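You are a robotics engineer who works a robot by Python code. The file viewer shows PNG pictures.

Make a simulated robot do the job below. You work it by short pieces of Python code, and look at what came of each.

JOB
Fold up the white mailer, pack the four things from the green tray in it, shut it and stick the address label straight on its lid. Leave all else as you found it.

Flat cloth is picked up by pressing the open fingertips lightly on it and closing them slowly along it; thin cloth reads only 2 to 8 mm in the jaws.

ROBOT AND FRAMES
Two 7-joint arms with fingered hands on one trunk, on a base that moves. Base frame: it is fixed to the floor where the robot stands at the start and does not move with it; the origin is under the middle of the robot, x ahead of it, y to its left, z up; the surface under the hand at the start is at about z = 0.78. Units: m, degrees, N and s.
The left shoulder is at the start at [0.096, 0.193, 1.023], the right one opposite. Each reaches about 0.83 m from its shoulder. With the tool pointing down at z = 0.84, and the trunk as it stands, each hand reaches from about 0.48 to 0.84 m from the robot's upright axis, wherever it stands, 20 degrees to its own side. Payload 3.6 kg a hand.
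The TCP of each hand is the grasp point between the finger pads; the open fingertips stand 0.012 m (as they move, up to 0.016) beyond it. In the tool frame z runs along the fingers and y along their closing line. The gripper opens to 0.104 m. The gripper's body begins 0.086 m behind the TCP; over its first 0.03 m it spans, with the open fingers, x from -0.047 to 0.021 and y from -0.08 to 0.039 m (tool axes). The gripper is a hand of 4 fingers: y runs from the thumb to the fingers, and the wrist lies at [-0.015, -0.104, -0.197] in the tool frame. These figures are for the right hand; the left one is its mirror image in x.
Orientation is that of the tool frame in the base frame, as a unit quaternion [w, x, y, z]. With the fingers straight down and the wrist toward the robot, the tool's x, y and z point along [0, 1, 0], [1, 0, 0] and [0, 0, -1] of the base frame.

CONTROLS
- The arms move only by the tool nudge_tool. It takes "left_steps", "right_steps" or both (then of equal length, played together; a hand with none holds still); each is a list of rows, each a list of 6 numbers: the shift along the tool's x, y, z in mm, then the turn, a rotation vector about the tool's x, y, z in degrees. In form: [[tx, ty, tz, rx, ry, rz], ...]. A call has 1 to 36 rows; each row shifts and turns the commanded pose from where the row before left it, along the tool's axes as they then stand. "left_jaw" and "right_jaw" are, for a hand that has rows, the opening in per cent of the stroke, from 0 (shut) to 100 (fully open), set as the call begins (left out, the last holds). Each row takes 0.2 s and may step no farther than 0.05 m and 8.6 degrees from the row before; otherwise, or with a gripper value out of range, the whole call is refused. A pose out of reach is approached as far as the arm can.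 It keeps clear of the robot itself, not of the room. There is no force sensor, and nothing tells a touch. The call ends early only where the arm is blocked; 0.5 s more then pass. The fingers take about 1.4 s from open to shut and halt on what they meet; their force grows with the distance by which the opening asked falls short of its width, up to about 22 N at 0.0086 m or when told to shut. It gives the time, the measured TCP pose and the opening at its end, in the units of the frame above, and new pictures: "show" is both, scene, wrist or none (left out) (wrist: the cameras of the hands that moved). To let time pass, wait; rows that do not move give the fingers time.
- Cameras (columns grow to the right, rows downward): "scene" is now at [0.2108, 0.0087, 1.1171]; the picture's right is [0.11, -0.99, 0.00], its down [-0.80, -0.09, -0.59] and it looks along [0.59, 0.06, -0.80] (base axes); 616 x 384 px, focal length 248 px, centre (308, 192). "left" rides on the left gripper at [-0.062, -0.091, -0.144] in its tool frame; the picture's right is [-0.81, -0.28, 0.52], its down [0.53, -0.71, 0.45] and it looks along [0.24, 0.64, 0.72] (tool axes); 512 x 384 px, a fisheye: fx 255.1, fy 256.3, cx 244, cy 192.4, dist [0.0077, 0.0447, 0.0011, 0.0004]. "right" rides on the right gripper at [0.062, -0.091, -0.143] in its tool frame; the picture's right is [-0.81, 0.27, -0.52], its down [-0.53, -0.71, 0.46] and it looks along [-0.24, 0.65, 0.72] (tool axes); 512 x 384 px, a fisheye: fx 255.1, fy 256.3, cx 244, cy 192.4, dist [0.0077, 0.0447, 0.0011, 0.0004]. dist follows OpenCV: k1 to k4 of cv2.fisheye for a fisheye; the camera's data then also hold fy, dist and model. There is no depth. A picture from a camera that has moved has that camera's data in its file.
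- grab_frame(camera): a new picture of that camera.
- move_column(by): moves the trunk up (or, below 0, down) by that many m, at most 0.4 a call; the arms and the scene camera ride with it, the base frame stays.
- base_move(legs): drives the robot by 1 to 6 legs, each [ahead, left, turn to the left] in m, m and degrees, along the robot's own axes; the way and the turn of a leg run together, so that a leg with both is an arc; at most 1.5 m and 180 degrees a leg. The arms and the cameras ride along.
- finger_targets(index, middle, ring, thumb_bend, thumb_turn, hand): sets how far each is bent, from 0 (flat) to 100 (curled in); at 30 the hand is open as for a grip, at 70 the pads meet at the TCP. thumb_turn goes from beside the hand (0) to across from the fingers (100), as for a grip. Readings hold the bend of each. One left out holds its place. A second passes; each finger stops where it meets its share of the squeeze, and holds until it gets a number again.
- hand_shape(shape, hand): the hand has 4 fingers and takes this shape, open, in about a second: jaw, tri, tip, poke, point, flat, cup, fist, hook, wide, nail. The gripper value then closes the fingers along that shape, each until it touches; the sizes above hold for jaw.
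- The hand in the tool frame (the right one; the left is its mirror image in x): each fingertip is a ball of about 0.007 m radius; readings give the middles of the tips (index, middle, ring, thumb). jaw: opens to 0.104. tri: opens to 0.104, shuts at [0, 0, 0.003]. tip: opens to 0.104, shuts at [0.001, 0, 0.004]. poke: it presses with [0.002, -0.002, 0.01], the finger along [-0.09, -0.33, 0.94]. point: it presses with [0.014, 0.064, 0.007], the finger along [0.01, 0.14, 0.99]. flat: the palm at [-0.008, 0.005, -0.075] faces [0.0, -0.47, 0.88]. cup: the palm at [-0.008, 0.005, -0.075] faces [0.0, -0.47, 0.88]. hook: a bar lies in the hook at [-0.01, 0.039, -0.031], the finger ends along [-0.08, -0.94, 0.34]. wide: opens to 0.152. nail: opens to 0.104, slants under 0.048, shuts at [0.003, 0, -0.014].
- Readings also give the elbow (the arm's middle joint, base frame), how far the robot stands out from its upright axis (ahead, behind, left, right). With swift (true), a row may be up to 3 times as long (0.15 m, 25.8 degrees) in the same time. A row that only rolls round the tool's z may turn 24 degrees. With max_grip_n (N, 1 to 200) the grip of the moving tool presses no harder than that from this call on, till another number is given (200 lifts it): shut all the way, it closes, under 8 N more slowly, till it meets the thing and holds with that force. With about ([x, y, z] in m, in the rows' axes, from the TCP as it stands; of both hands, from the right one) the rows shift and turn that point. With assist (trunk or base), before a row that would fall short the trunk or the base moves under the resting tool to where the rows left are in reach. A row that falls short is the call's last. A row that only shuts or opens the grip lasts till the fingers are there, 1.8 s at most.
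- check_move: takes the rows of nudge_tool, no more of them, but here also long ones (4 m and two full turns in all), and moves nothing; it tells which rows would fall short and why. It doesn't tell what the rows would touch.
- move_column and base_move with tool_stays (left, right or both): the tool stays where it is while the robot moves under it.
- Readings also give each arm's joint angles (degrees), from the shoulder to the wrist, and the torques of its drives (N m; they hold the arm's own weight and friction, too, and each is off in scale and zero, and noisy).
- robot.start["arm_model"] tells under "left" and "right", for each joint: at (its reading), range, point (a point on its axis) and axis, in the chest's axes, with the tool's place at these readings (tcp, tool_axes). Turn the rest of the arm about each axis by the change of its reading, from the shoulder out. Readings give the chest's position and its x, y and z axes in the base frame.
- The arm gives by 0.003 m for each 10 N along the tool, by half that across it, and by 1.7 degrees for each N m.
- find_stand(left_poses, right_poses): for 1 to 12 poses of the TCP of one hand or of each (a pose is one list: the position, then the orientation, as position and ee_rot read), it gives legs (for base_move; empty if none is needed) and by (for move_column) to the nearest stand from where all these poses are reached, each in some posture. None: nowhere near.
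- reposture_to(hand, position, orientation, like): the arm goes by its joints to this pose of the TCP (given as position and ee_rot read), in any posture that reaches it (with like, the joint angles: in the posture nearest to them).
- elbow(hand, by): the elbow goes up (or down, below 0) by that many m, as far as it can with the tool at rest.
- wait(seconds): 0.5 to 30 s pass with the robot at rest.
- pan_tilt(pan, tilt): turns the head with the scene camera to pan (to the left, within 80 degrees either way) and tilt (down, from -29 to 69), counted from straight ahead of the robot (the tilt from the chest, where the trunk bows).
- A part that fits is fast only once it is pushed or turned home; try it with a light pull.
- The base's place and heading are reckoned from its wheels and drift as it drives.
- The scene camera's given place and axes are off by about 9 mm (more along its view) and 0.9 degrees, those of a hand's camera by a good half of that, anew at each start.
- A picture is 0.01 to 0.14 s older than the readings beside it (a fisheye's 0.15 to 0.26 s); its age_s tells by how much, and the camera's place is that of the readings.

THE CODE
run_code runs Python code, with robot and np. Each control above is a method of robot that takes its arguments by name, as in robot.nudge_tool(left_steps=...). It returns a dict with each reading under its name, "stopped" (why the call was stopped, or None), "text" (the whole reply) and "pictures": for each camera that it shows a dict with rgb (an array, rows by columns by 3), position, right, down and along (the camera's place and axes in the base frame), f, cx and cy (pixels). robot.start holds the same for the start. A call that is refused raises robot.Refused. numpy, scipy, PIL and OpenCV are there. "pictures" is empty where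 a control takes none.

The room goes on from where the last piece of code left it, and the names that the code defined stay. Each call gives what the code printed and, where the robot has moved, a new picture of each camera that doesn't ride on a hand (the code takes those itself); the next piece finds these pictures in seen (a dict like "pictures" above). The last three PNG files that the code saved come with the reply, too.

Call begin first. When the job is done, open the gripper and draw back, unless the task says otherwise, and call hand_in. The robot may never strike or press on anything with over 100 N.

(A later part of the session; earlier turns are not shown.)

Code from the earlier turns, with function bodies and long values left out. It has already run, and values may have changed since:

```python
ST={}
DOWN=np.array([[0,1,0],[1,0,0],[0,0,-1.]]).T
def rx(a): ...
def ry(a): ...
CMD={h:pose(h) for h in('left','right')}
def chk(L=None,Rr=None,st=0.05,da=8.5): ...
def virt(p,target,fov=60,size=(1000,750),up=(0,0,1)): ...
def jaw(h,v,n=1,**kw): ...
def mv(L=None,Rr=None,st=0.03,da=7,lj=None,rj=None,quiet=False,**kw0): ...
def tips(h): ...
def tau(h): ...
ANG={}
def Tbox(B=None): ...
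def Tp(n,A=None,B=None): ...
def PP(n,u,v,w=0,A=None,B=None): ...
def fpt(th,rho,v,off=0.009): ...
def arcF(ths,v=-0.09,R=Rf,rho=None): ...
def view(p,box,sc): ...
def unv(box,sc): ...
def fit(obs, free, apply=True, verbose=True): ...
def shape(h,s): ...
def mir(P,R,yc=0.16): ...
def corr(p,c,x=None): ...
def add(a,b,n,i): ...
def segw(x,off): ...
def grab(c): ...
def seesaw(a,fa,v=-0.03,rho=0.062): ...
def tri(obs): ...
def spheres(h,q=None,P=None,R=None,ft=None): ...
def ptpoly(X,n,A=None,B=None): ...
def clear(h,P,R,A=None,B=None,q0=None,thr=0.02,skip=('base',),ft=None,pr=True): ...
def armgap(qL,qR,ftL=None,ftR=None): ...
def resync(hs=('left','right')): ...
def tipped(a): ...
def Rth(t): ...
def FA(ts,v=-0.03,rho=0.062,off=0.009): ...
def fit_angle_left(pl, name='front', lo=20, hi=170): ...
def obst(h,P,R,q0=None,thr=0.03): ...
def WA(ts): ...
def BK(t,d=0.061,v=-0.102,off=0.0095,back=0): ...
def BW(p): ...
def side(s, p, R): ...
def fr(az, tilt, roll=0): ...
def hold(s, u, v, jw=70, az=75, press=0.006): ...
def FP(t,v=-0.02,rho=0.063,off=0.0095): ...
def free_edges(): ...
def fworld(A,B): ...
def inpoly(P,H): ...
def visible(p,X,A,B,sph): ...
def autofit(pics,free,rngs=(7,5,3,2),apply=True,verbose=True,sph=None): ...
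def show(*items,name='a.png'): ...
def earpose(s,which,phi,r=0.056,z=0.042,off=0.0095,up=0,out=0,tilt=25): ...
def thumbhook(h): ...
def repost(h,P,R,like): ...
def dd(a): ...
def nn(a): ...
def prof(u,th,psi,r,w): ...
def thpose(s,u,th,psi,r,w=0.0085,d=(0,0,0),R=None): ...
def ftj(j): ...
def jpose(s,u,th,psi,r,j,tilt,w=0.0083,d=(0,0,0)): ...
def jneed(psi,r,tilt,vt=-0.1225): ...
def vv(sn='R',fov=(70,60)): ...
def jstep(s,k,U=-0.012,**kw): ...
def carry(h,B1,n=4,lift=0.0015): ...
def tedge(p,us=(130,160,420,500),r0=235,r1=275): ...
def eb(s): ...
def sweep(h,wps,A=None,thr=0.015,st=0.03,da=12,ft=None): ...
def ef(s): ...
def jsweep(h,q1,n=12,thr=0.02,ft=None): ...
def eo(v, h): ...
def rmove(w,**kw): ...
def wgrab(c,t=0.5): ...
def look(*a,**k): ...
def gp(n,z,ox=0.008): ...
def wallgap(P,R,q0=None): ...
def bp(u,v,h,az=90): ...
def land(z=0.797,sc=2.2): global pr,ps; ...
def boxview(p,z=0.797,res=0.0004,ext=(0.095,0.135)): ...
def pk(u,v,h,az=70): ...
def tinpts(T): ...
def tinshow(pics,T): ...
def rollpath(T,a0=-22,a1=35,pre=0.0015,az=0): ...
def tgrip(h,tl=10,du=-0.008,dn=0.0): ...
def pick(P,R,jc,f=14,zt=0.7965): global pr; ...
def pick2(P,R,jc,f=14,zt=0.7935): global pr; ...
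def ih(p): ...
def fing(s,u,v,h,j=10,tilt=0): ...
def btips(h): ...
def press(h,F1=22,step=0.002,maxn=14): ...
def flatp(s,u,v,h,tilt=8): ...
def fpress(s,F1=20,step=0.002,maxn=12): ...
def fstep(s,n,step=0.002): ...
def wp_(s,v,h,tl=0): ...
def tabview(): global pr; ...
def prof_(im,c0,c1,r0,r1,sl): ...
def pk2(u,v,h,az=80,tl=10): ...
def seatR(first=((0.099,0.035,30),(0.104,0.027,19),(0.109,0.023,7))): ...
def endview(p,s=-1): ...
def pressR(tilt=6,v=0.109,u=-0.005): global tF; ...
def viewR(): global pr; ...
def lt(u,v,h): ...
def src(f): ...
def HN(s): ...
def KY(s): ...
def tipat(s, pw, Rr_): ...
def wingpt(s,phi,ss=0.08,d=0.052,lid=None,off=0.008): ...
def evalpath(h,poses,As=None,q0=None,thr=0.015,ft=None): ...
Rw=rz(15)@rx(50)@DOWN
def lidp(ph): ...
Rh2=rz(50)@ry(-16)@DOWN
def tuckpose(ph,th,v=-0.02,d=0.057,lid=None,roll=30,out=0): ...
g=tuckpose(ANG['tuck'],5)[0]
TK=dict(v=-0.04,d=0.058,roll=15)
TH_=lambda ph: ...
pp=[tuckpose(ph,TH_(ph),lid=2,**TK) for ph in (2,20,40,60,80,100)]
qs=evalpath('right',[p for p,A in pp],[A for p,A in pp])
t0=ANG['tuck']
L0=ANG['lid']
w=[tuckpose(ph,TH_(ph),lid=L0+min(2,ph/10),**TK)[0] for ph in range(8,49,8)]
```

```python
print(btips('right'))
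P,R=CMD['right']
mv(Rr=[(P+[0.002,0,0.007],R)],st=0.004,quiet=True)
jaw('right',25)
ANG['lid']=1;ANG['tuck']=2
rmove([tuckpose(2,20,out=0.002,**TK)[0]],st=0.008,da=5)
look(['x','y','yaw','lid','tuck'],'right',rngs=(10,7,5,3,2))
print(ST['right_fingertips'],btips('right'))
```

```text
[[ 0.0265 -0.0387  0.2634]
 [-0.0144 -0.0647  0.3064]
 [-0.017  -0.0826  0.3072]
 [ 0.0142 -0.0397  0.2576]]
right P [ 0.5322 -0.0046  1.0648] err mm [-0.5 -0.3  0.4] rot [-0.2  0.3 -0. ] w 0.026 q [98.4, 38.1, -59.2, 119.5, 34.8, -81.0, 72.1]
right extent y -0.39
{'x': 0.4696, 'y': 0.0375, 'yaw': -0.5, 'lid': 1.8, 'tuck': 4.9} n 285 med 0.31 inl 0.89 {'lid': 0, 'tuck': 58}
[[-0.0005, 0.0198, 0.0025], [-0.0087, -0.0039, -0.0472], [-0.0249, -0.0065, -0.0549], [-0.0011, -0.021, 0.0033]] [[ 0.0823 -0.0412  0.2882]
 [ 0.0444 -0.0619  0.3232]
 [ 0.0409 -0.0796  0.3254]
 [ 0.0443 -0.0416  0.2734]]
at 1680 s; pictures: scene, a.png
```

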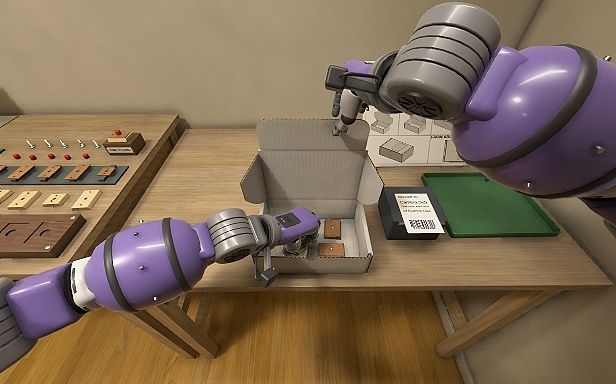

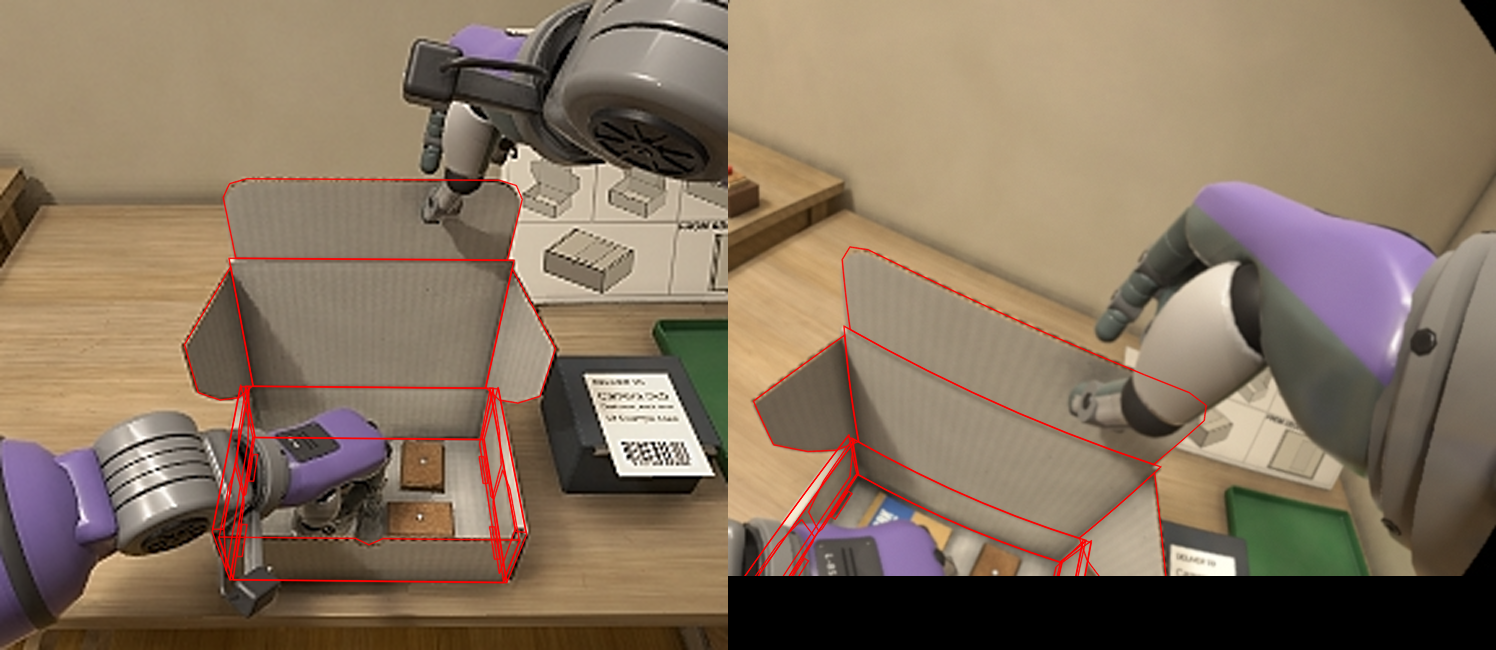

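```python
TK=dict(v=-0.04,d=0.055,roll=15)
TH_=lambda ph: np.interp(ph,[5,35,70,100],[22,52,68,75])
t0=ANG['tuck'];L0=ANG['lid']
mv(Rr=[tuckpose(t0,22,**TK)[0]],st=0.01,quiet=True)
jaw('right',0,max_grip_n=22)
print(ST['right_width'],ST['right_fingertips'],btips('right')[[0,3]])
w=[tuckpose(ph,TH_(ph),lid=l,**TK)[0] for ph,l in [(12,0.5),(20,0),(28,0),(35,0)]]
rmove(w,st=0.006,da=5)
ANG['tuck']=30;ANG['lid']=1
look(['x','y','yaw','lid','tuck'],'right',rngs=(14,10,7,5,3,2))
print(ST['right_width'],ST['right_fingertips'])
```

```text
0.0004 [[0.001, 0.0082, 0.0039], [-0.0089, -0.0045, -0.0525], [-0.0247, -0.0062, -0.0595], [-0.0002, -0.004, 0.0017]] [[ 0.0682 -0.0375  0.2782]
 [ 0.0562 -0.0392  0.2753]]
right P [ 0.5042 -0.0043  1.0518] err mm [-1.2 -0.6  3.8] rot [0.1 0.2 0.1] w 0.0016 q [80.5, 44.0, -67.8, 134.2, -18.2, -71.1, 84.6]
right extent y -0.412
{'x': 0.4701, 'y': 0.0363, 'yaw': -0.6, 'lid': 3.4, 'tuck': 18.7} n 199 med 0.35 inl 0.83 {'lid': 0, 'tuck': 35}
0.0015 [[0.0011, 0.0095, 0.0049], [-0.0084, -0.0016, -0.0595], [-0.0251, -0.0044, -0.0657], [0.0003, -0.0022, 0.0019]]
at 1687 s; pictures: scene, a.png
```

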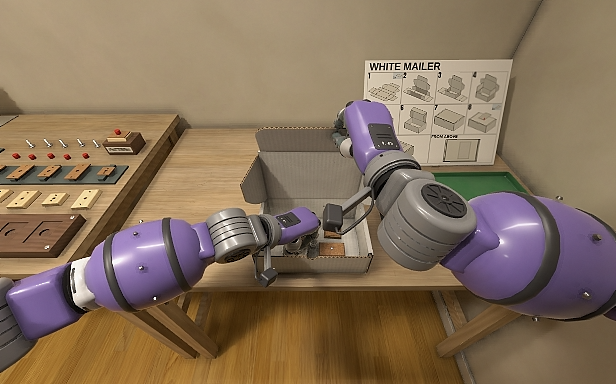

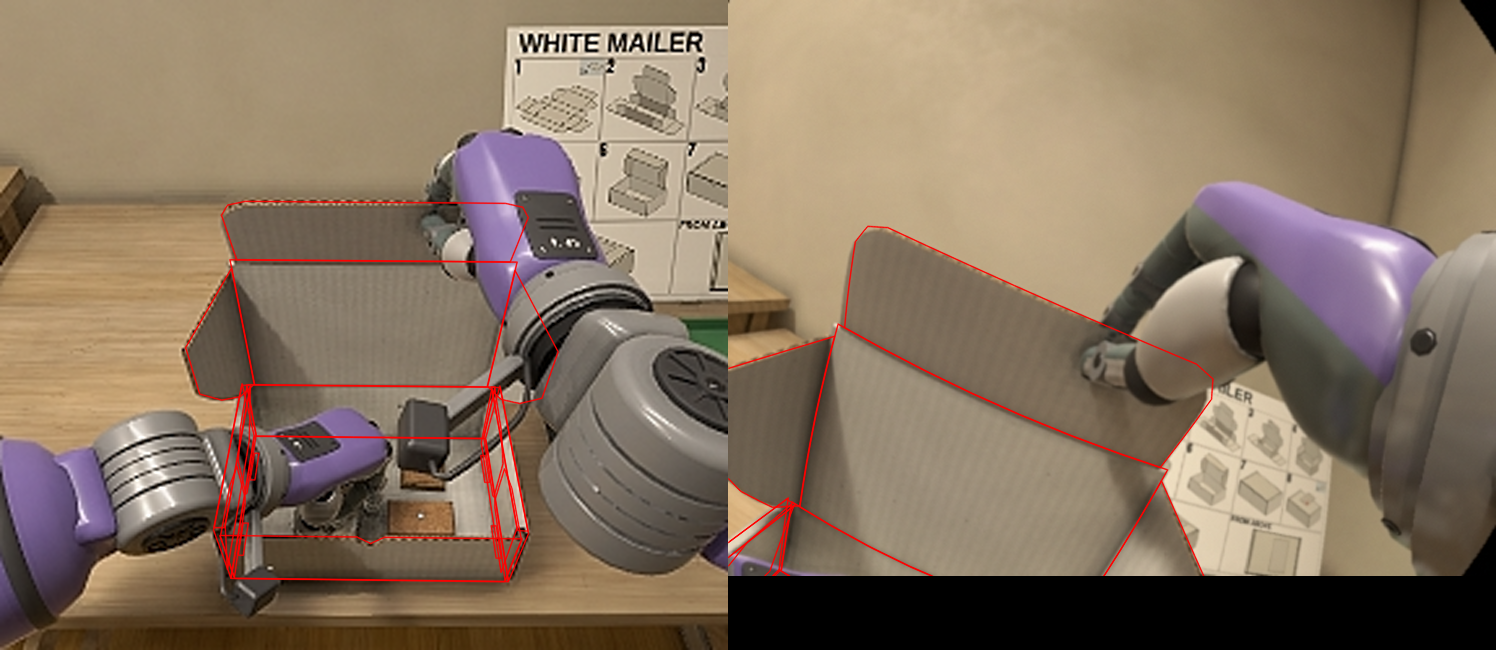

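```python
def inpanel(n,pw,A=None):
    T=Tp(n,A=A) if A is not None else Tp(n)
    return (np.linalg.inv(T)@np.r_[pw,1])[:3]
tt=tips('right'); print(inpanel('tuck',tt[0]),inpanel('tuck',tt[3]))
w=[tuckpose(ph,TH_(ph),lid=l,**TK)[0] for ph,l in [(42,-0.5),(50,-1),(58,-1),(65,-1)]]
rmove(w,st=0.006,da=5)
ANG['tuck']=58;ANG['lid']=1
look(['x','y','yaw','lid','tuck'],'right',rngs=(14,10,7,5,3,2))
tt=tips('right'); print(inpanel('tuck',tt[0]),inpanel('tuck',tt[3]))
print(ST['right_width'],ST['right_fingertips'])
```

```text
[ 0.3534 -0.038  -0.0047] [ 0.3502 -0.0396  0.0068]
right P [ 0.488  -0.004   1.0284] err mm [-2.4  0.8  2.3] rot [ 0.1 -0.5  0.1] w 0.003 q [69.8, 44.6, -72.5, 130.8, -49.3, -65.7, 94.9]
right extent y -0.412
{'x': 0.4693, 'y': 0.0371, 'yaw': -0.5, 'lid': -0.0, 'tuck': 56.1} n 177 med 0.34 inl 0.84 {'lid': 0, 'tuck': 65}
[ 0.3527 -0.0372 -0.0034] [ 0.351  -0.0403  0.0077]
0.0028 [[0.0031, 0.0093, 0.003], [-0.0084, -0.0016, -0.0595], [-0.0251, -0.0044, -0.0657], [0.0001, -0.0019, 0.0021]]
at 1691 s; pictures: scene, a.png
```

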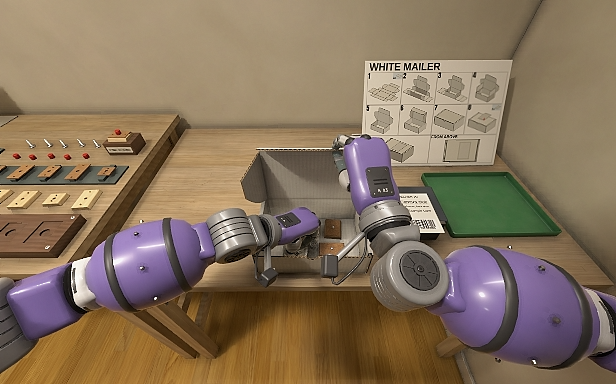

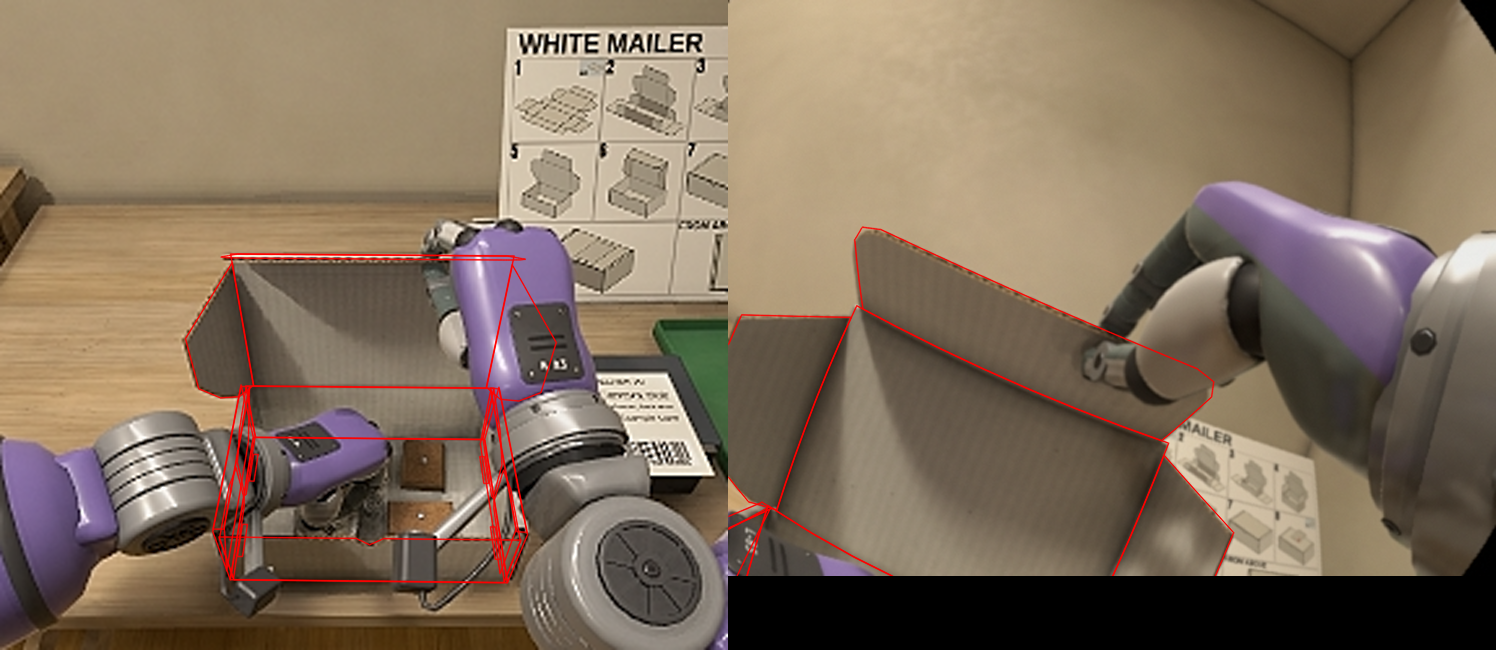

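```python
TH_=lambda ph: np.interp(ph,[5,35,70,108],[22,52,68,77])
pp=[tuckpose(ph,TH_(ph),lid=0,**TK) for ph in (72,80,88,96,102,108)]
qs=evalpath('right',[p for p,A in pp],[A for p,A in pp])
gp=[armgap(ST['left_joint angles'],q) for q in qs]; print(gp)
if min(g[0] for g in gp)>20:
    rmove([p for p,A in pp],st=0.006,da=5)
    ANG['tuck']=99;ANG['lid']=1
    look(['x','y','yaw','lid','tuck'],'right',rngs=(14,10,7,5,3,2))
    tt=tips('right'); print(inpanel('tuck',tt[0]),inpanel('tuck',tt[3]))
```

```text
0 [ 68  45 -74 129 -56 -65  98] 0.0 {('index', 'tuck'): 1, ('middle', 'tuck'): 13, ('ring', 'tuck'): 8, ('thumb', 'tuck'): -7} {}
1 [ 66  44 -75 127 -61 -65 101] 0.0 {('index', 'tuck'): 1, ('middle', 'tuck'): 14, ('ring', 'tuck'): 9, ('thumb', 'tuck'): -7} {}
2 [ 65  44 -75 125 -65 -65 103] 0.0 {('index', 'tuck'): 1, ('middle', 'tuck'): 15, ('ring', 'tuck'): 10, ('thumb', 'tuck'): -8} {}
3 [ 64  43 -76 123 -70 -65 106] 0.0 {('index', 'tuck'): 1, ('ring', 'tuck'): 11, ('thumb', 'tuck'): -8} {}
4 [ 63  43 -77 121 -73 -65 109] 0.0 {('index', 'tuck'): 1, ('ring', 'tuck'): 12, ('thumb', 'tuck'): -8} {}
5 [ 63  42 -77 119 -76 -65 111] 0.0 {('index', 'tuck'): 1, ('ring', 'tuck'): 13, ('thumb', 'tuck'): -8} {}
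[(65, 'cam', 'cam'), (57, 'cam', 'cam'), (49, 'cam', 'cam'), (42, 'cam', 'cam'), (39, 'cam', 'cam'), (36, 'cam', 'cam')]
right P [ 0.4843 -0.0045  0.9875] err mm [-0.5 -0.6  3.2] rot [ 0.1 -1.   0.1] w 0.0018 q [63.6, 42.4, -77.3, 118.5, -77.0, -65.5, 111.2]
right extent y -0.4
{'x': 0.4694, 'y': 0.0362, 'yaw': -0.4, 'lid': -1.3, 'tuck': 103.0} n 214 med 0.42 inl 0.81 {'lid': 0, 'tuck': 70}
[ 0.3508 -0.0375 -0.0048] [ 0.3557 -0.0401  0.0073]
at 1696 s; pictures: scene, a.png
```

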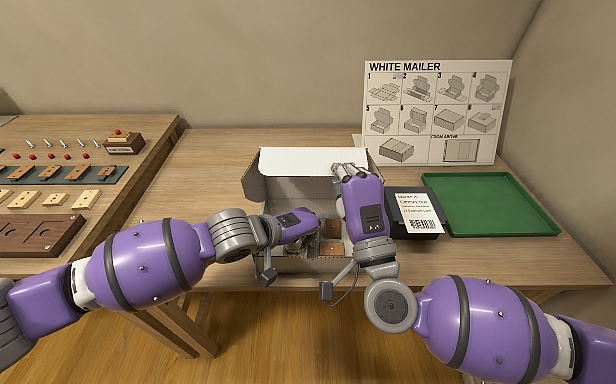

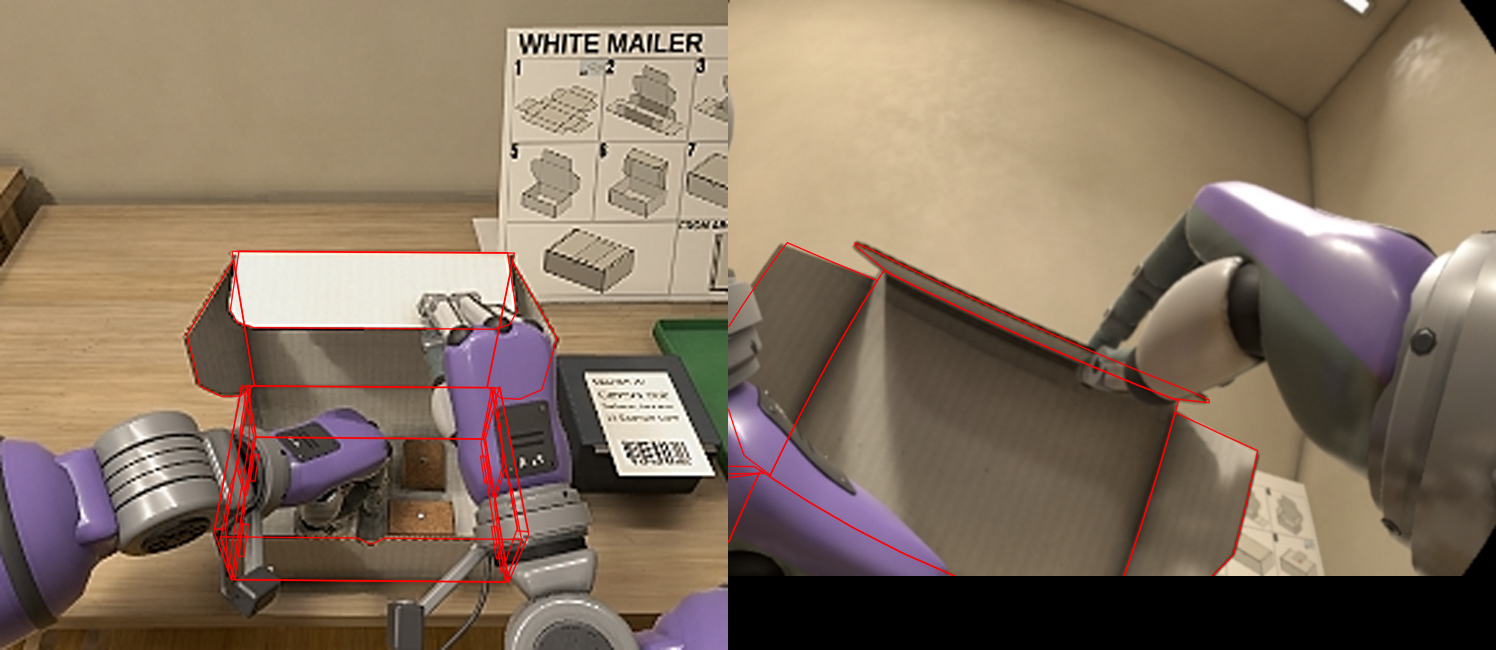

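```python
w=[tuckpose(ph,TH_(ph),lid=0,**TK)[0] for ph in (100,90,80,73)]
rmove(w,st=0.008,da=5)
jaw('right',25)
rmove([tuckpose(70,TH_(73),lid=0,out=0.05,**TK)[0]],st=0.015)
ANG['tuck']=69;ANG['lid']=1
look(['x','y','yaw','lid','tuck','wingL','wingR'],'right',rngs=(10,7,5,3,2))
```

```text
right P [ 0.4845 -0.0047  1.015 ] err mm [ 0.3  0.1 -2.9] rot [0.  0.  0.2] w 0.0011 q [67.6, 45.0, -74.2, 128.9, -56.6, -64.9, 98.9]
right extent y -0.413
right P [ 0.4396 -0.0065  1.034 ] err mm [ 1.8 -2.1 -2.9] rot [-0.1 -0.2 -0. ] w 0.0281 q [65.2, 46.9, -75.5, 138.7, -57.5, -70.3, 92.9]
right extent y -0.42
{'x': 0.4691, 'y': 0.0376, 'yaw': -0.6, 'lid': -1.2, 'tuck': 70.5, 'wingL': 65.1, 'wingR': 66.9} n 193 med 0.26 inl 0.85 {'lid': 0, 'tuck': 60, 'wingL': 39, 'wingR': 29}
at 1702 s; pictures: scene, a.png
```

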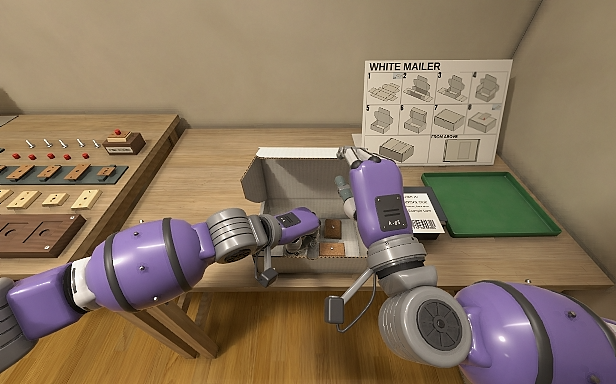

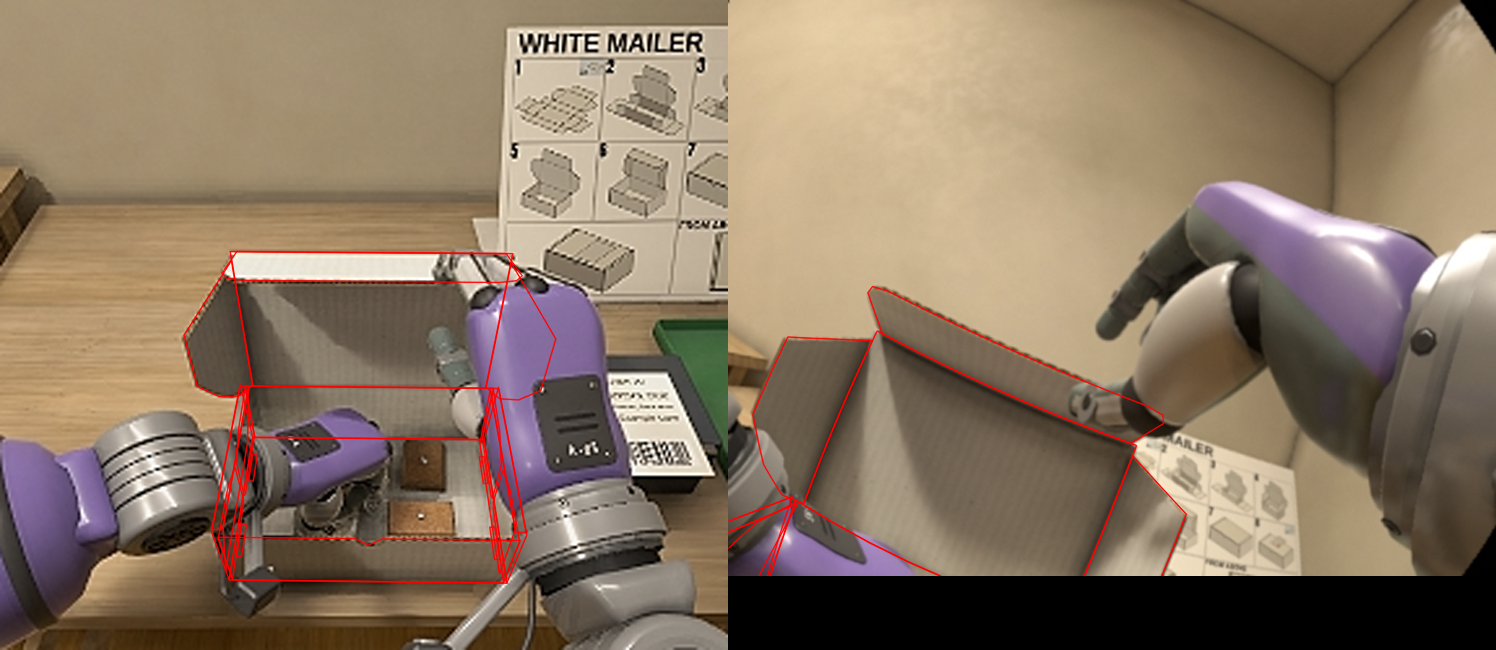

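```python
S1,D1=0.105,0.038
Rb=Tbox()[:3,:3]
so=lambda s:(lambda p:tipat(s,p+Rb@[-0.005,s*0.035,0.01],Rw))(wingpt(s,60,ss=S1,d=D1)[0])
P,R=CMD['right']
wr=[(P+[-0.01,-0.08,0.0],R),(np.array([0.44,-0.17,1.01]),so(-1)[1])]
o,ob=sweep('right',wr)
if not o: 
    rmove(wr); shape('right','poke')
P,R=CMD['left']
wl=[(P+[0,0,0.025],R),(P+[-0.01,0,0.10],R),tipat(1,BW([-0.065,0.03,0.16]),Rh2),tipat(1,BW([-0.07,0.18,0.17]),Rw),tipat(1,BW([-0.03,0.19,0.18]),Rw)]
sweep('left',wl)
```

```text
sweep {} {} (114, 'cam', 'cam') [ 127.   80. -107.  106.  140.  -39.    0.]
right hand would fall short: row 4 (row 4: joint 4 at its end (1 is at the shoulder); short by 0.006 m and 5.0 degrees; another posture of the arm reaches the last pose; with assist the robot looks for a place from which the rows are in reach)
right fingertips at the last pose, as now bent (base frame): [[0.46, -0.162, 1.006], [0.446, -0.211, 1.033], [0.448, -0.229, 1.026], [0.419, -0.173, 1.007]]
sweep {} {} (46, 'palm', 'index') [ 74.  74. -55. 107. 121. -40.   9.]
at 1704 s; pictures: scene
```

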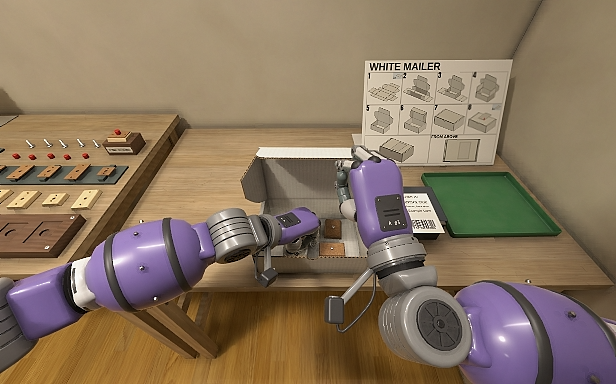

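```python
P,R=CMD['right']
from scipy.spatial.transform import Rotation as Rot, Slerp
def rint(R0_,R1_,t): return Slerp([0,1],Rot.from_matrix([R0_,R1_]))(t).as_matrix()
Rg=so(-1)[1]
wr=[(P+[0.012,-0.05,0.02],R),(np.array([0.49,-0.13,1.06]),rint(R,Rg,0.2)),(np.array([0.51,-0.17,1.03]),rint(R,Rg,0.6)),(np.array([0.50,-0.17,0.99]),Rg)]
o,ob=sweep('right',wr)
qs=evalpath('right',wr)
print(chk(Rr=wr)['text'][:200])
```

```text
sweep {} {} (114, 'cam', 'cam') [113.  70. -94.  91. 141. -42.  -4.]
0 [ 67  58 -71 142 -52 -66  99] 0.0002 {} {}
1 [ 75  77 -64 136 -30 -41 116] 0.0 {} {}
2 [ 124   80 -105  115   79   -9   42] 0.0001 {} {}
3 [114  70 -96  91 142 -42  -4] 0.0 {} {}
every row is in reach
right fingertips at the last pose, as now bent (base frame): [[0.503, -0.165, 0.988], [0.507, -0.21, 1.011], [0.506, -0.225, 1.002], [0.506, -0.193, 1.021]]
every row is in reach
right fingertips at the last pose, as now bent (base frame): [[0.503, -0.165, 0.988], [0.507, -0.21, 1.011], [0.506, -0.225, 1.002], [0.506, -0.193, 1.021]]
at 1704 s; pictures: scene
```

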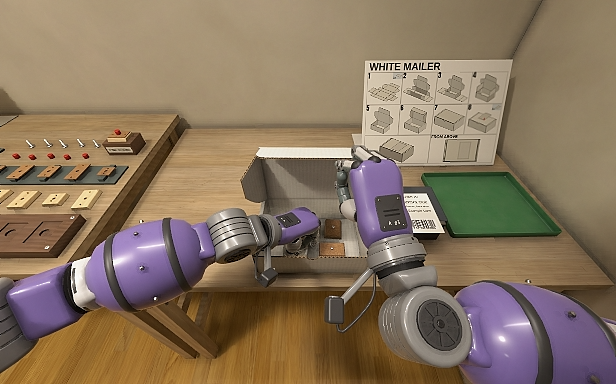

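```python
def RR(th,roll): return Rb@ry(-th)@rx(roll)@DOWN
wr=[(np.array([0.46,-0.03,1.075]),RR(55,15)),(np.array([0.51,-0.07,1.10]),RR(30,15)),(np.array([0.52,-0.13,1.08]),RR(8,25)),(np.array([0.50,-0.17,1.01]),Rg)]
o,ob=sweep('right',wr)
qs=evalpath('right',wr)
c=chk(Rr=wr)['text'][:200]
if not o and 'every row' in c: rmove(wr)
```

```text
sweep {} {} (126, 'cam', 'cam') [109.  70. -85.  91. 136. -45.   2.]
0 [100  53 -90 143 -22 -78  99] 0.0121 {} {}
1 [119  59 -81 132  34 -66  85] 0.0 {} {}
2 [122  66 -81 114  74 -54  61] 0.0001 {} {}
3 [102  70 -76  91 132 -47   4] 0.0 {} {}
right hand would fall short: row 2 (row 2: joint 4 at its end (1 is at the shoulder); short by 0.017 m and 5.0 degrees; another posture of the arm reaches the last pose; with assist the robot looks for a place from which the rows are in reach)
right fingertips at the last pose, as now bent (base frame): [[0.503, -0.165, 1.008], [0.507, -0.21, 1.031], [0.506, -0.225, 1.022], [0.506, -0.192, 1.041]]
at 1704 s; pictures: scene
```

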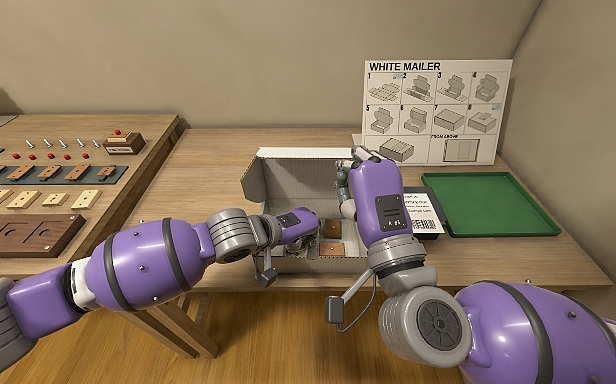

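```python
wr=[(np.array([0.455,-0.06,1.035]),RR(69,12)),(np.array([0.50,-0.13,1.045]),RR(55,8)),(np.array([0.54,-0.16,1.045]),RR(25,8)),(np.array([0.52,-0.17,1.01]),RR(0,25)),(np.array([0.50,-0.165,0.985]),Rg)]
o,ob=sweep('right',wr)
qs=evalpath('right',wr)
print([wallgap(P_,R_,q)[0] for (P_,R_),q in zip(wr,qs)])
c=chk(Rr=wr)['text'][:200]
```

```text
sweep {} {} (104, 'cam', 'cam') [ 85.  66. -57.  91. 123. -49.   7.]
0 [ 65  56 -73 139 -56 -68  99] 0.0 {} {}
1 [ 76  68 -66 138 -24 -61  95] 0.0 {} {}
2 [ 99  65 -65 123  37 -61  66] 0.0002 {} {}
3 [100  66 -65 107  78 -58  49] 0.0001 {} {}
4 [ 85  67 -58  91 123 -49   7] 0.0 {} {}
[np.float64(-0.45), np.float64(-0.484), np.float64(-0.478), np.float64(-0.48), np.float64(-0.482)]
every row is in reach
right fingertips at the last pose, as now bent (base frame): [[0.503, -0.161, 0.983], [0.507, -0.205, 1.006], [0.506, -0.22, 0.997], [0.506, -0.188, 1.016]]
at 1704 s; pictures: scene
```

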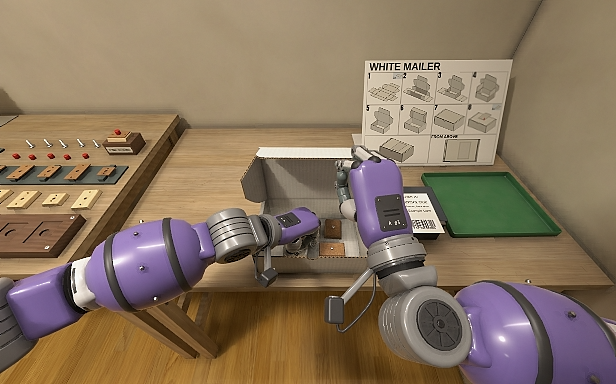

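```python
rmove(wr,st=0.025)
o,ob=sweep('left',wl)
if not o and 'every row' in chk(L=wl)['text']:
    mv(L=wl[:1],st=0.006,quiet=True); mv(L=wl[1:],st=0.025)
    shape('left','poke')
look(['x','y','yaw','lid','tuck','wingL','wingR'],'right')
```

```text
right P [ 0.4989 -0.1664  0.984 ] err mm [-1.1 -1.4 -1. ] rot [ 0.3 -0.1 -0.2] w 0.0001 q [84.2, 66.7, -57.1, 91.5, 123.0, -48.9, 6.7]
right extent y -0.489
sweep {} {} (180, 'index', 'index') [ 74.  74. -55. 107. 122. -40.   9.]
every row is in reach
left fingertips at the last pose, as now bent (base frame): [[0.441, 0.228, 0.961], [0.447, 0.275, 0.985], [0.448, 0.291, 0.978], [0.444, 0.261, 0.993]]
left P [0.4388 0.2337 0.9611] err mm [-0.4  1.2 -1.1] rot [0.  0.1 0.1] w 0.0 q [74.3, 74.8, -55.1, 107.5, 121.7, -39.5, 9.2]
{'x': 0.4696, 'y': 0.0368, 'yaw': -0.4, 'lid': -0.2, 'tuck': 67.5, 'wingL': 65.5, 'wingR': 66.6} n 604 med 0.45 inl 0.8 {'lid': 0, 'tuck': 153, 'wingL': 60, 'wingR': 73}
at 1718 s; pictures: scene, a.png
```

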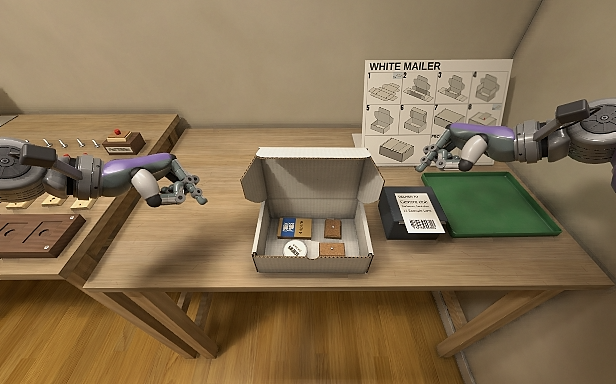

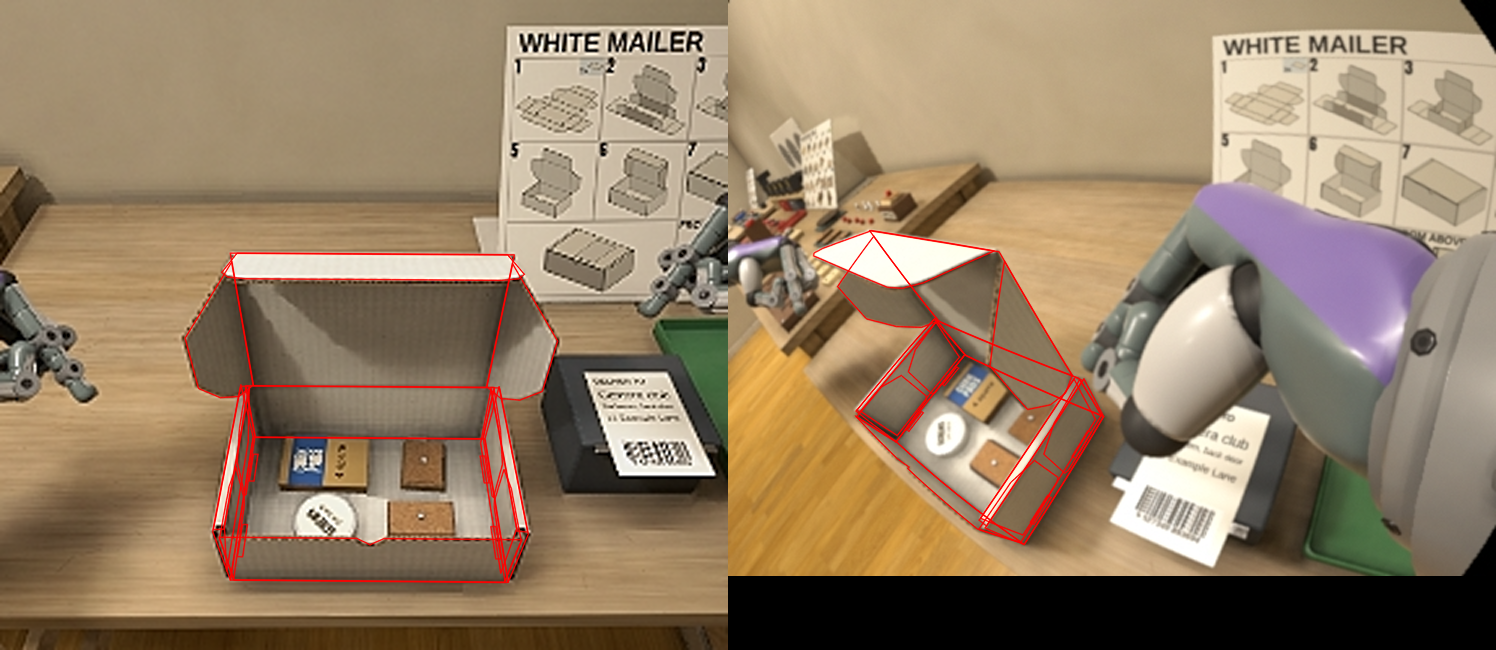

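```python
pl=grab('left'); pr=grab('right')
a=virt(pl,BW([0,-0.09,0.04]),fov=34,size=(700,520))
b=virt(pr,BW([0,0.09,0.04]),fov=34,size=(700,520))
a=a['rgb'] if isinstance(a,dict) else a; b=b['rgb'] if isinstance(b,dict) else b
show(a,b,name='c.png')
```

```text
at 1718 s; pictures: c.png
```

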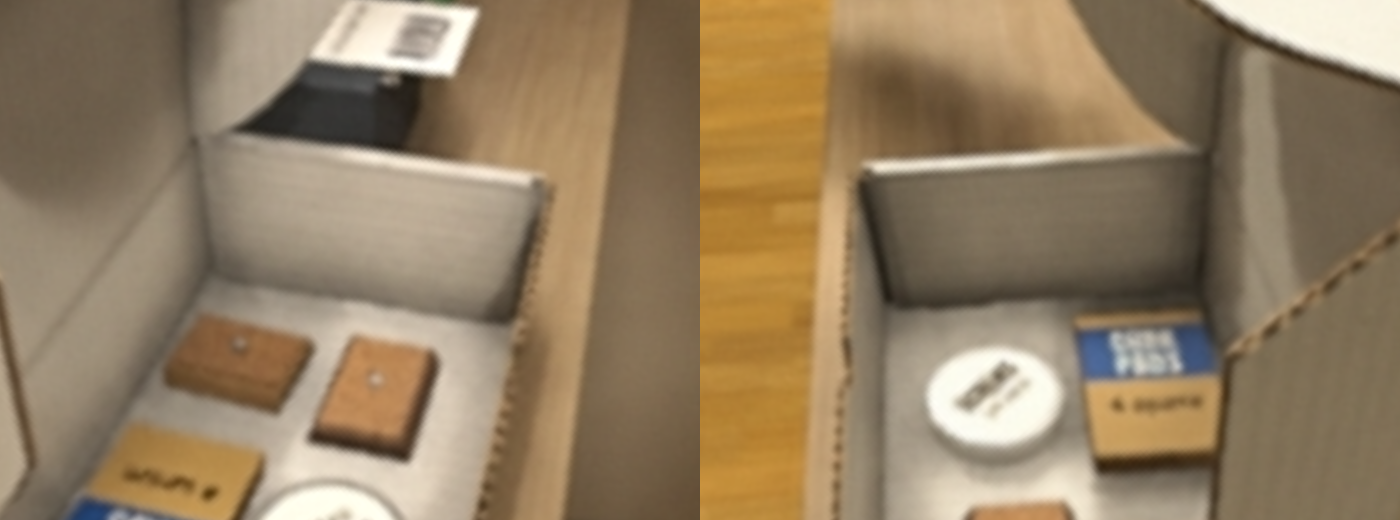

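```python
print(ST['left_fingertips'][0],ST['right_fingertips'][0])
def tipat2(s,pw,Rr_):
    R=side(s,[0,0,0],Rr_)[1]
    return (np.array(pw)-R@np.array(ST[HN(s)+'_fingertips'][0]),R)
Rb=Tbox()[:3,:3]
def so(s):
    p=wingpt(s,60,ss=S1,d=D1)[0]
    return tipat2(s,p+Rb@[-0.005,s*0.025,0.008],Rw)
sweep('left',[so(1)]); sweep('right',[so(-1)])
for s in (1,-1):
    pp=[wingpt(s,95,ss=S1,d=D1,lid=l) for l in (0,15,30,45,52)]
    evalpath(HN(s),[tipat2(s,p,Rw) for p,A in pp],[A for p,A in pp],thr=0.02)
mv(L=[so(1)],Rr=[so(-1)],st=0.015)
phs=[62,70,78,86,94]
mv(L=[tipat2(1,wingpt(1,ph,ss=S1,d=D1,lid=1)[0],Rw) for ph in phs],Rr=[tipat2(-1,wingpt(-1,ph,ss=S1,d=D1,lid=1)[0],Rw) for ph in phs],st=0.006)
ANG.update(wingL=92,wingR=92,lid=1.5)
look(['x','y','yaw','lid','wingL','wingR'],'right')
print(btips('left')[0],btips('right')[0])
```

```text
[-0.0025, 0.0007, 0.003] [0.0018, 0.0008, 0.0032]
sweep {} {} (339, 'index', 'index') [ 84.  60. -57.  94. 113. -45.  16.]
sweep {} {} (339, 'index', 'index') [ 86.  62. -60.  93. 117. -45.  12.]
0 [ 85  56 -61  98 105 -41  25] 0.0001 {('index', 'lid'): 16, ('index', 'wingL'): 0} {}
1 [ 82  60 -61 104 103 -37  26] 0.0 {('index', 'lid'): 14, ('index', 'wingL'): 0} {}
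2 [ 78  62 -62 108 102 -33  26] 0.0 {('index', 'lid'): 13, ('index', 'wingL'): 0} {}
3 [ 74  63 -63 109 101 -30  24] 0.0 {('index', 'lid'): 13, ('index', 'wingL'): 0} {}
4 [ 73  63 -64 109 102 -28  22] 0.0 {('index', 'lid'): 13, ('index', 'wingL'): 0} {}
0 [ 87  59 -64  98 109 -39  21] 0.0 {('index', 'lid'): 16, ('index', 'wingR'): 0} {}
1 [ 84  63 -65 104 108 -36  22] 0.0 {('index', 'lid'): 14, ('index', 'wingR'): 0} {}
2 [ 81  65 -66 107 107 -32  22] 0.0 {('index', 'lid'): 13, ('index', 'wingR'): 0} {}
3 [ 77  66 -67 109 107 -28  19] 0.0 {('index', 'lid'): 13, ('index', 'wingR'): 0} {}
4 [ 75  66 -67 108 108 -27  17] 0.0 {('index', 'lid'): 13, ('index', 'wingR'): 0} {}
left P [0.5083 0.1982 0.9683] err mm [-1.   1.8 -0.8] rot [ 0.   0.1 -0.1] w 0.0 q [82.9, 59.6, -56.5, 94.1, 112.6, -45.7, 15.6]
right P [ 0.5082 -0.1229  0.968 ] err mm [ 1.3  0.2 -1.7] rot [ 0.1 -0.2  0.1] w 0.0001 q [84.6, 62.1, -59.2, 93.4, 116.9, -44.9, 12.1]
left P [0.5029 0.1524 0.9596] err mm [ 0.6  1.6 -0.5] rot [ 0.   0.1 -0.1] w 0.0 q [84.5, 56.8, -61.4, 98.4, 105.2, -40.2, 24.1]
right P [ 0.5008 -0.079   0.9588] err mm [ 0.3 -1.5 -2. ] rot [ 0.1 -0.2  0.1] w 0.0001 q [84.7, 59.5, -62.3, 98.3, 109.2, -39.6, 20.6]
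{'x': 0.4673, 'y': 0.0368, 'yaw': -0.0, 'lid': 0.9, 'wingL': 92.6, 'wingR': 94.8} n 541 med 0.48 inl 0.76 {'lid': 0, 'wingL': 56, 'wingR': 57}
[0.0336 0.1125 0.177 ] [ 0.0329 -0.1121  0.1769]
at 1722 s; pictures: scene, a.png
```

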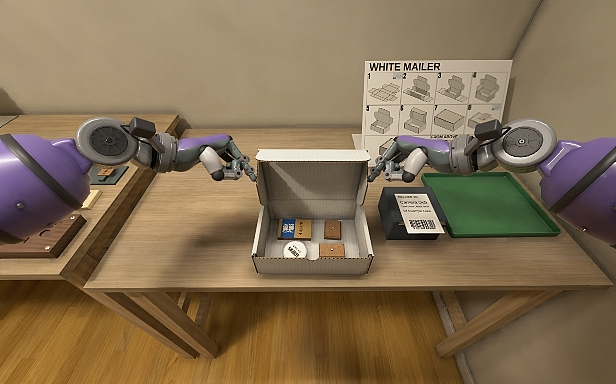

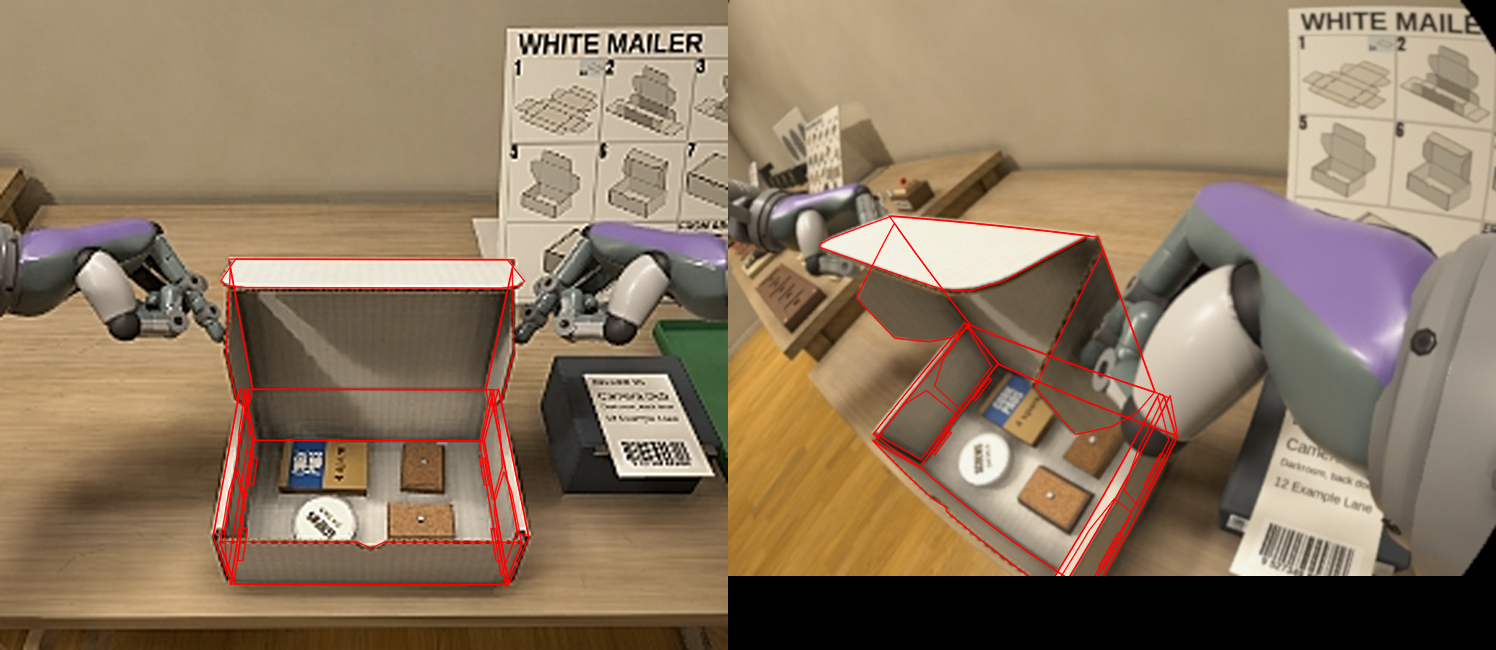

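```python
def hingerot(pw,deg,B=None):
    T=Tbox(); H=PP('lid',0.15,0,0); ax=T[:3,1]
    return H+Rot.from_rotvec(-np.radians(deg)*ax).apply(np.array(pw)-H)
def lidarc(d,n=None,inw=(0,0),extra=0):
    n=n or max(1,int(np.ceil(abs(d)/3.5))); W={}
    for s,iw in zip((1,-1),inw):
        h=HN(s); P,R=CMD[h]; f=R@np.array(ST[h+'_fingertips'][0])
        W[KY(s)]=[(hingerot(P+f,d*(i+1)/n)-f-s*iw*Tbox()[:3,1]*min(1,(i+1)/2)+[0,0,-extra*(i+1)/n],R) for i in range(n)]
    return W
W=lidarc(13,inw=(0.0008,0.0))
print([np.round(w[-1][0]-CMD[h][0],4) for w,h in ((W['L'],'left'),(W['Rr'],'right'))])
mv(**W,st=0.008)
ANG['lid']+=12
look(['x','y','yaw','lid','wingL','wingR'],'right')
print(btips('left')[0],btips('right')[0], inpanel('wingL',tips('left')[0]),inpanel('wingR',tips('right')[0]))
```

```text
[array([-0.022 , -0.0008, -0.0117]), array([-0.0223,  0.    , -0.0118])]
left P [0.4814 0.1525 0.9483] err mm [ 1.1  2.5 -0. ] rot [ 0. -0. -0.] w 0.0 q [81.8, 59.7, -61.8, 103.4, 103.5, -37.1, 25.7]
right P [ 0.4795 -0.0792  0.947 ] err mm [ 1.3 -1.7 -1.9] rot [ 0.1 -0.3  0.1] w 0.0001 q [81.8, 62.3, -62.5, 102.9, 108.2, -36.5, 21.3]
{'x': 0.4674, 'y': 0.0365, 'yaw': -0.1, 'lid': 11.8, 'wingL': 96.0, 'wingR': 96.0} n 449 med 0.54 inl 0.68 {'lid': 0, 'wingL': 40, 'wingR': 45}
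[0.0146 0.112  0.1658] [ 0.012  -0.1124  0.165 ] [ 0.2516  0.1415 -0.0109] [ 0.2515 -0.1441 -0.0116]
at 1724 s; pictures: scene, a.png
```

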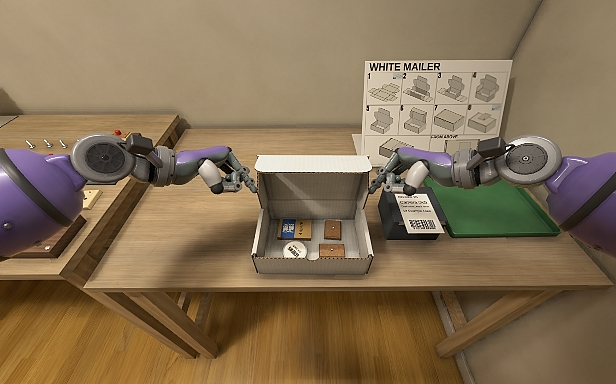

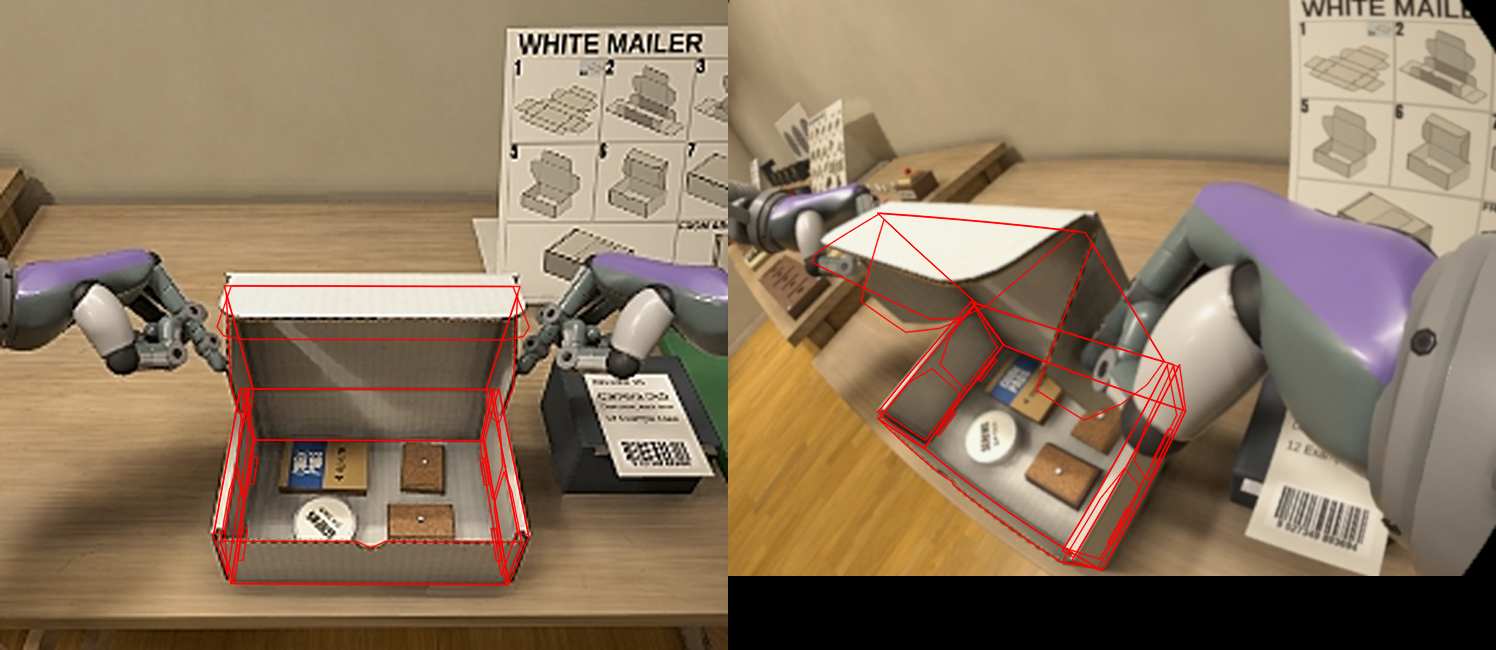

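```python
ANG.update(lid=7,wingL=92,wingR=93)
look(['x','y','yaw','lid','wingL','wingR','tuck'],'right')
print(inpanel('wingL',tips('left')[0]),inpanel('wingR',tips('right')[0]))
```

```text
{'x': 0.4674, 'y': 0.0368, 'yaw': -0.2, 'lid': 7.3, 'wingL': 94.0, 'wingR': 93.6, 'tuck': 67.0} n 559 med 0.31 inl 0.81 {'lid': 0, 'wingL': 56, 'wingR': 58, 'tuck': 156}
[ 0.2489  0.152  -0.0109] [ 0.248  -0.152  -0.0107]
at 1725 s; pictures: scene, a.png
```

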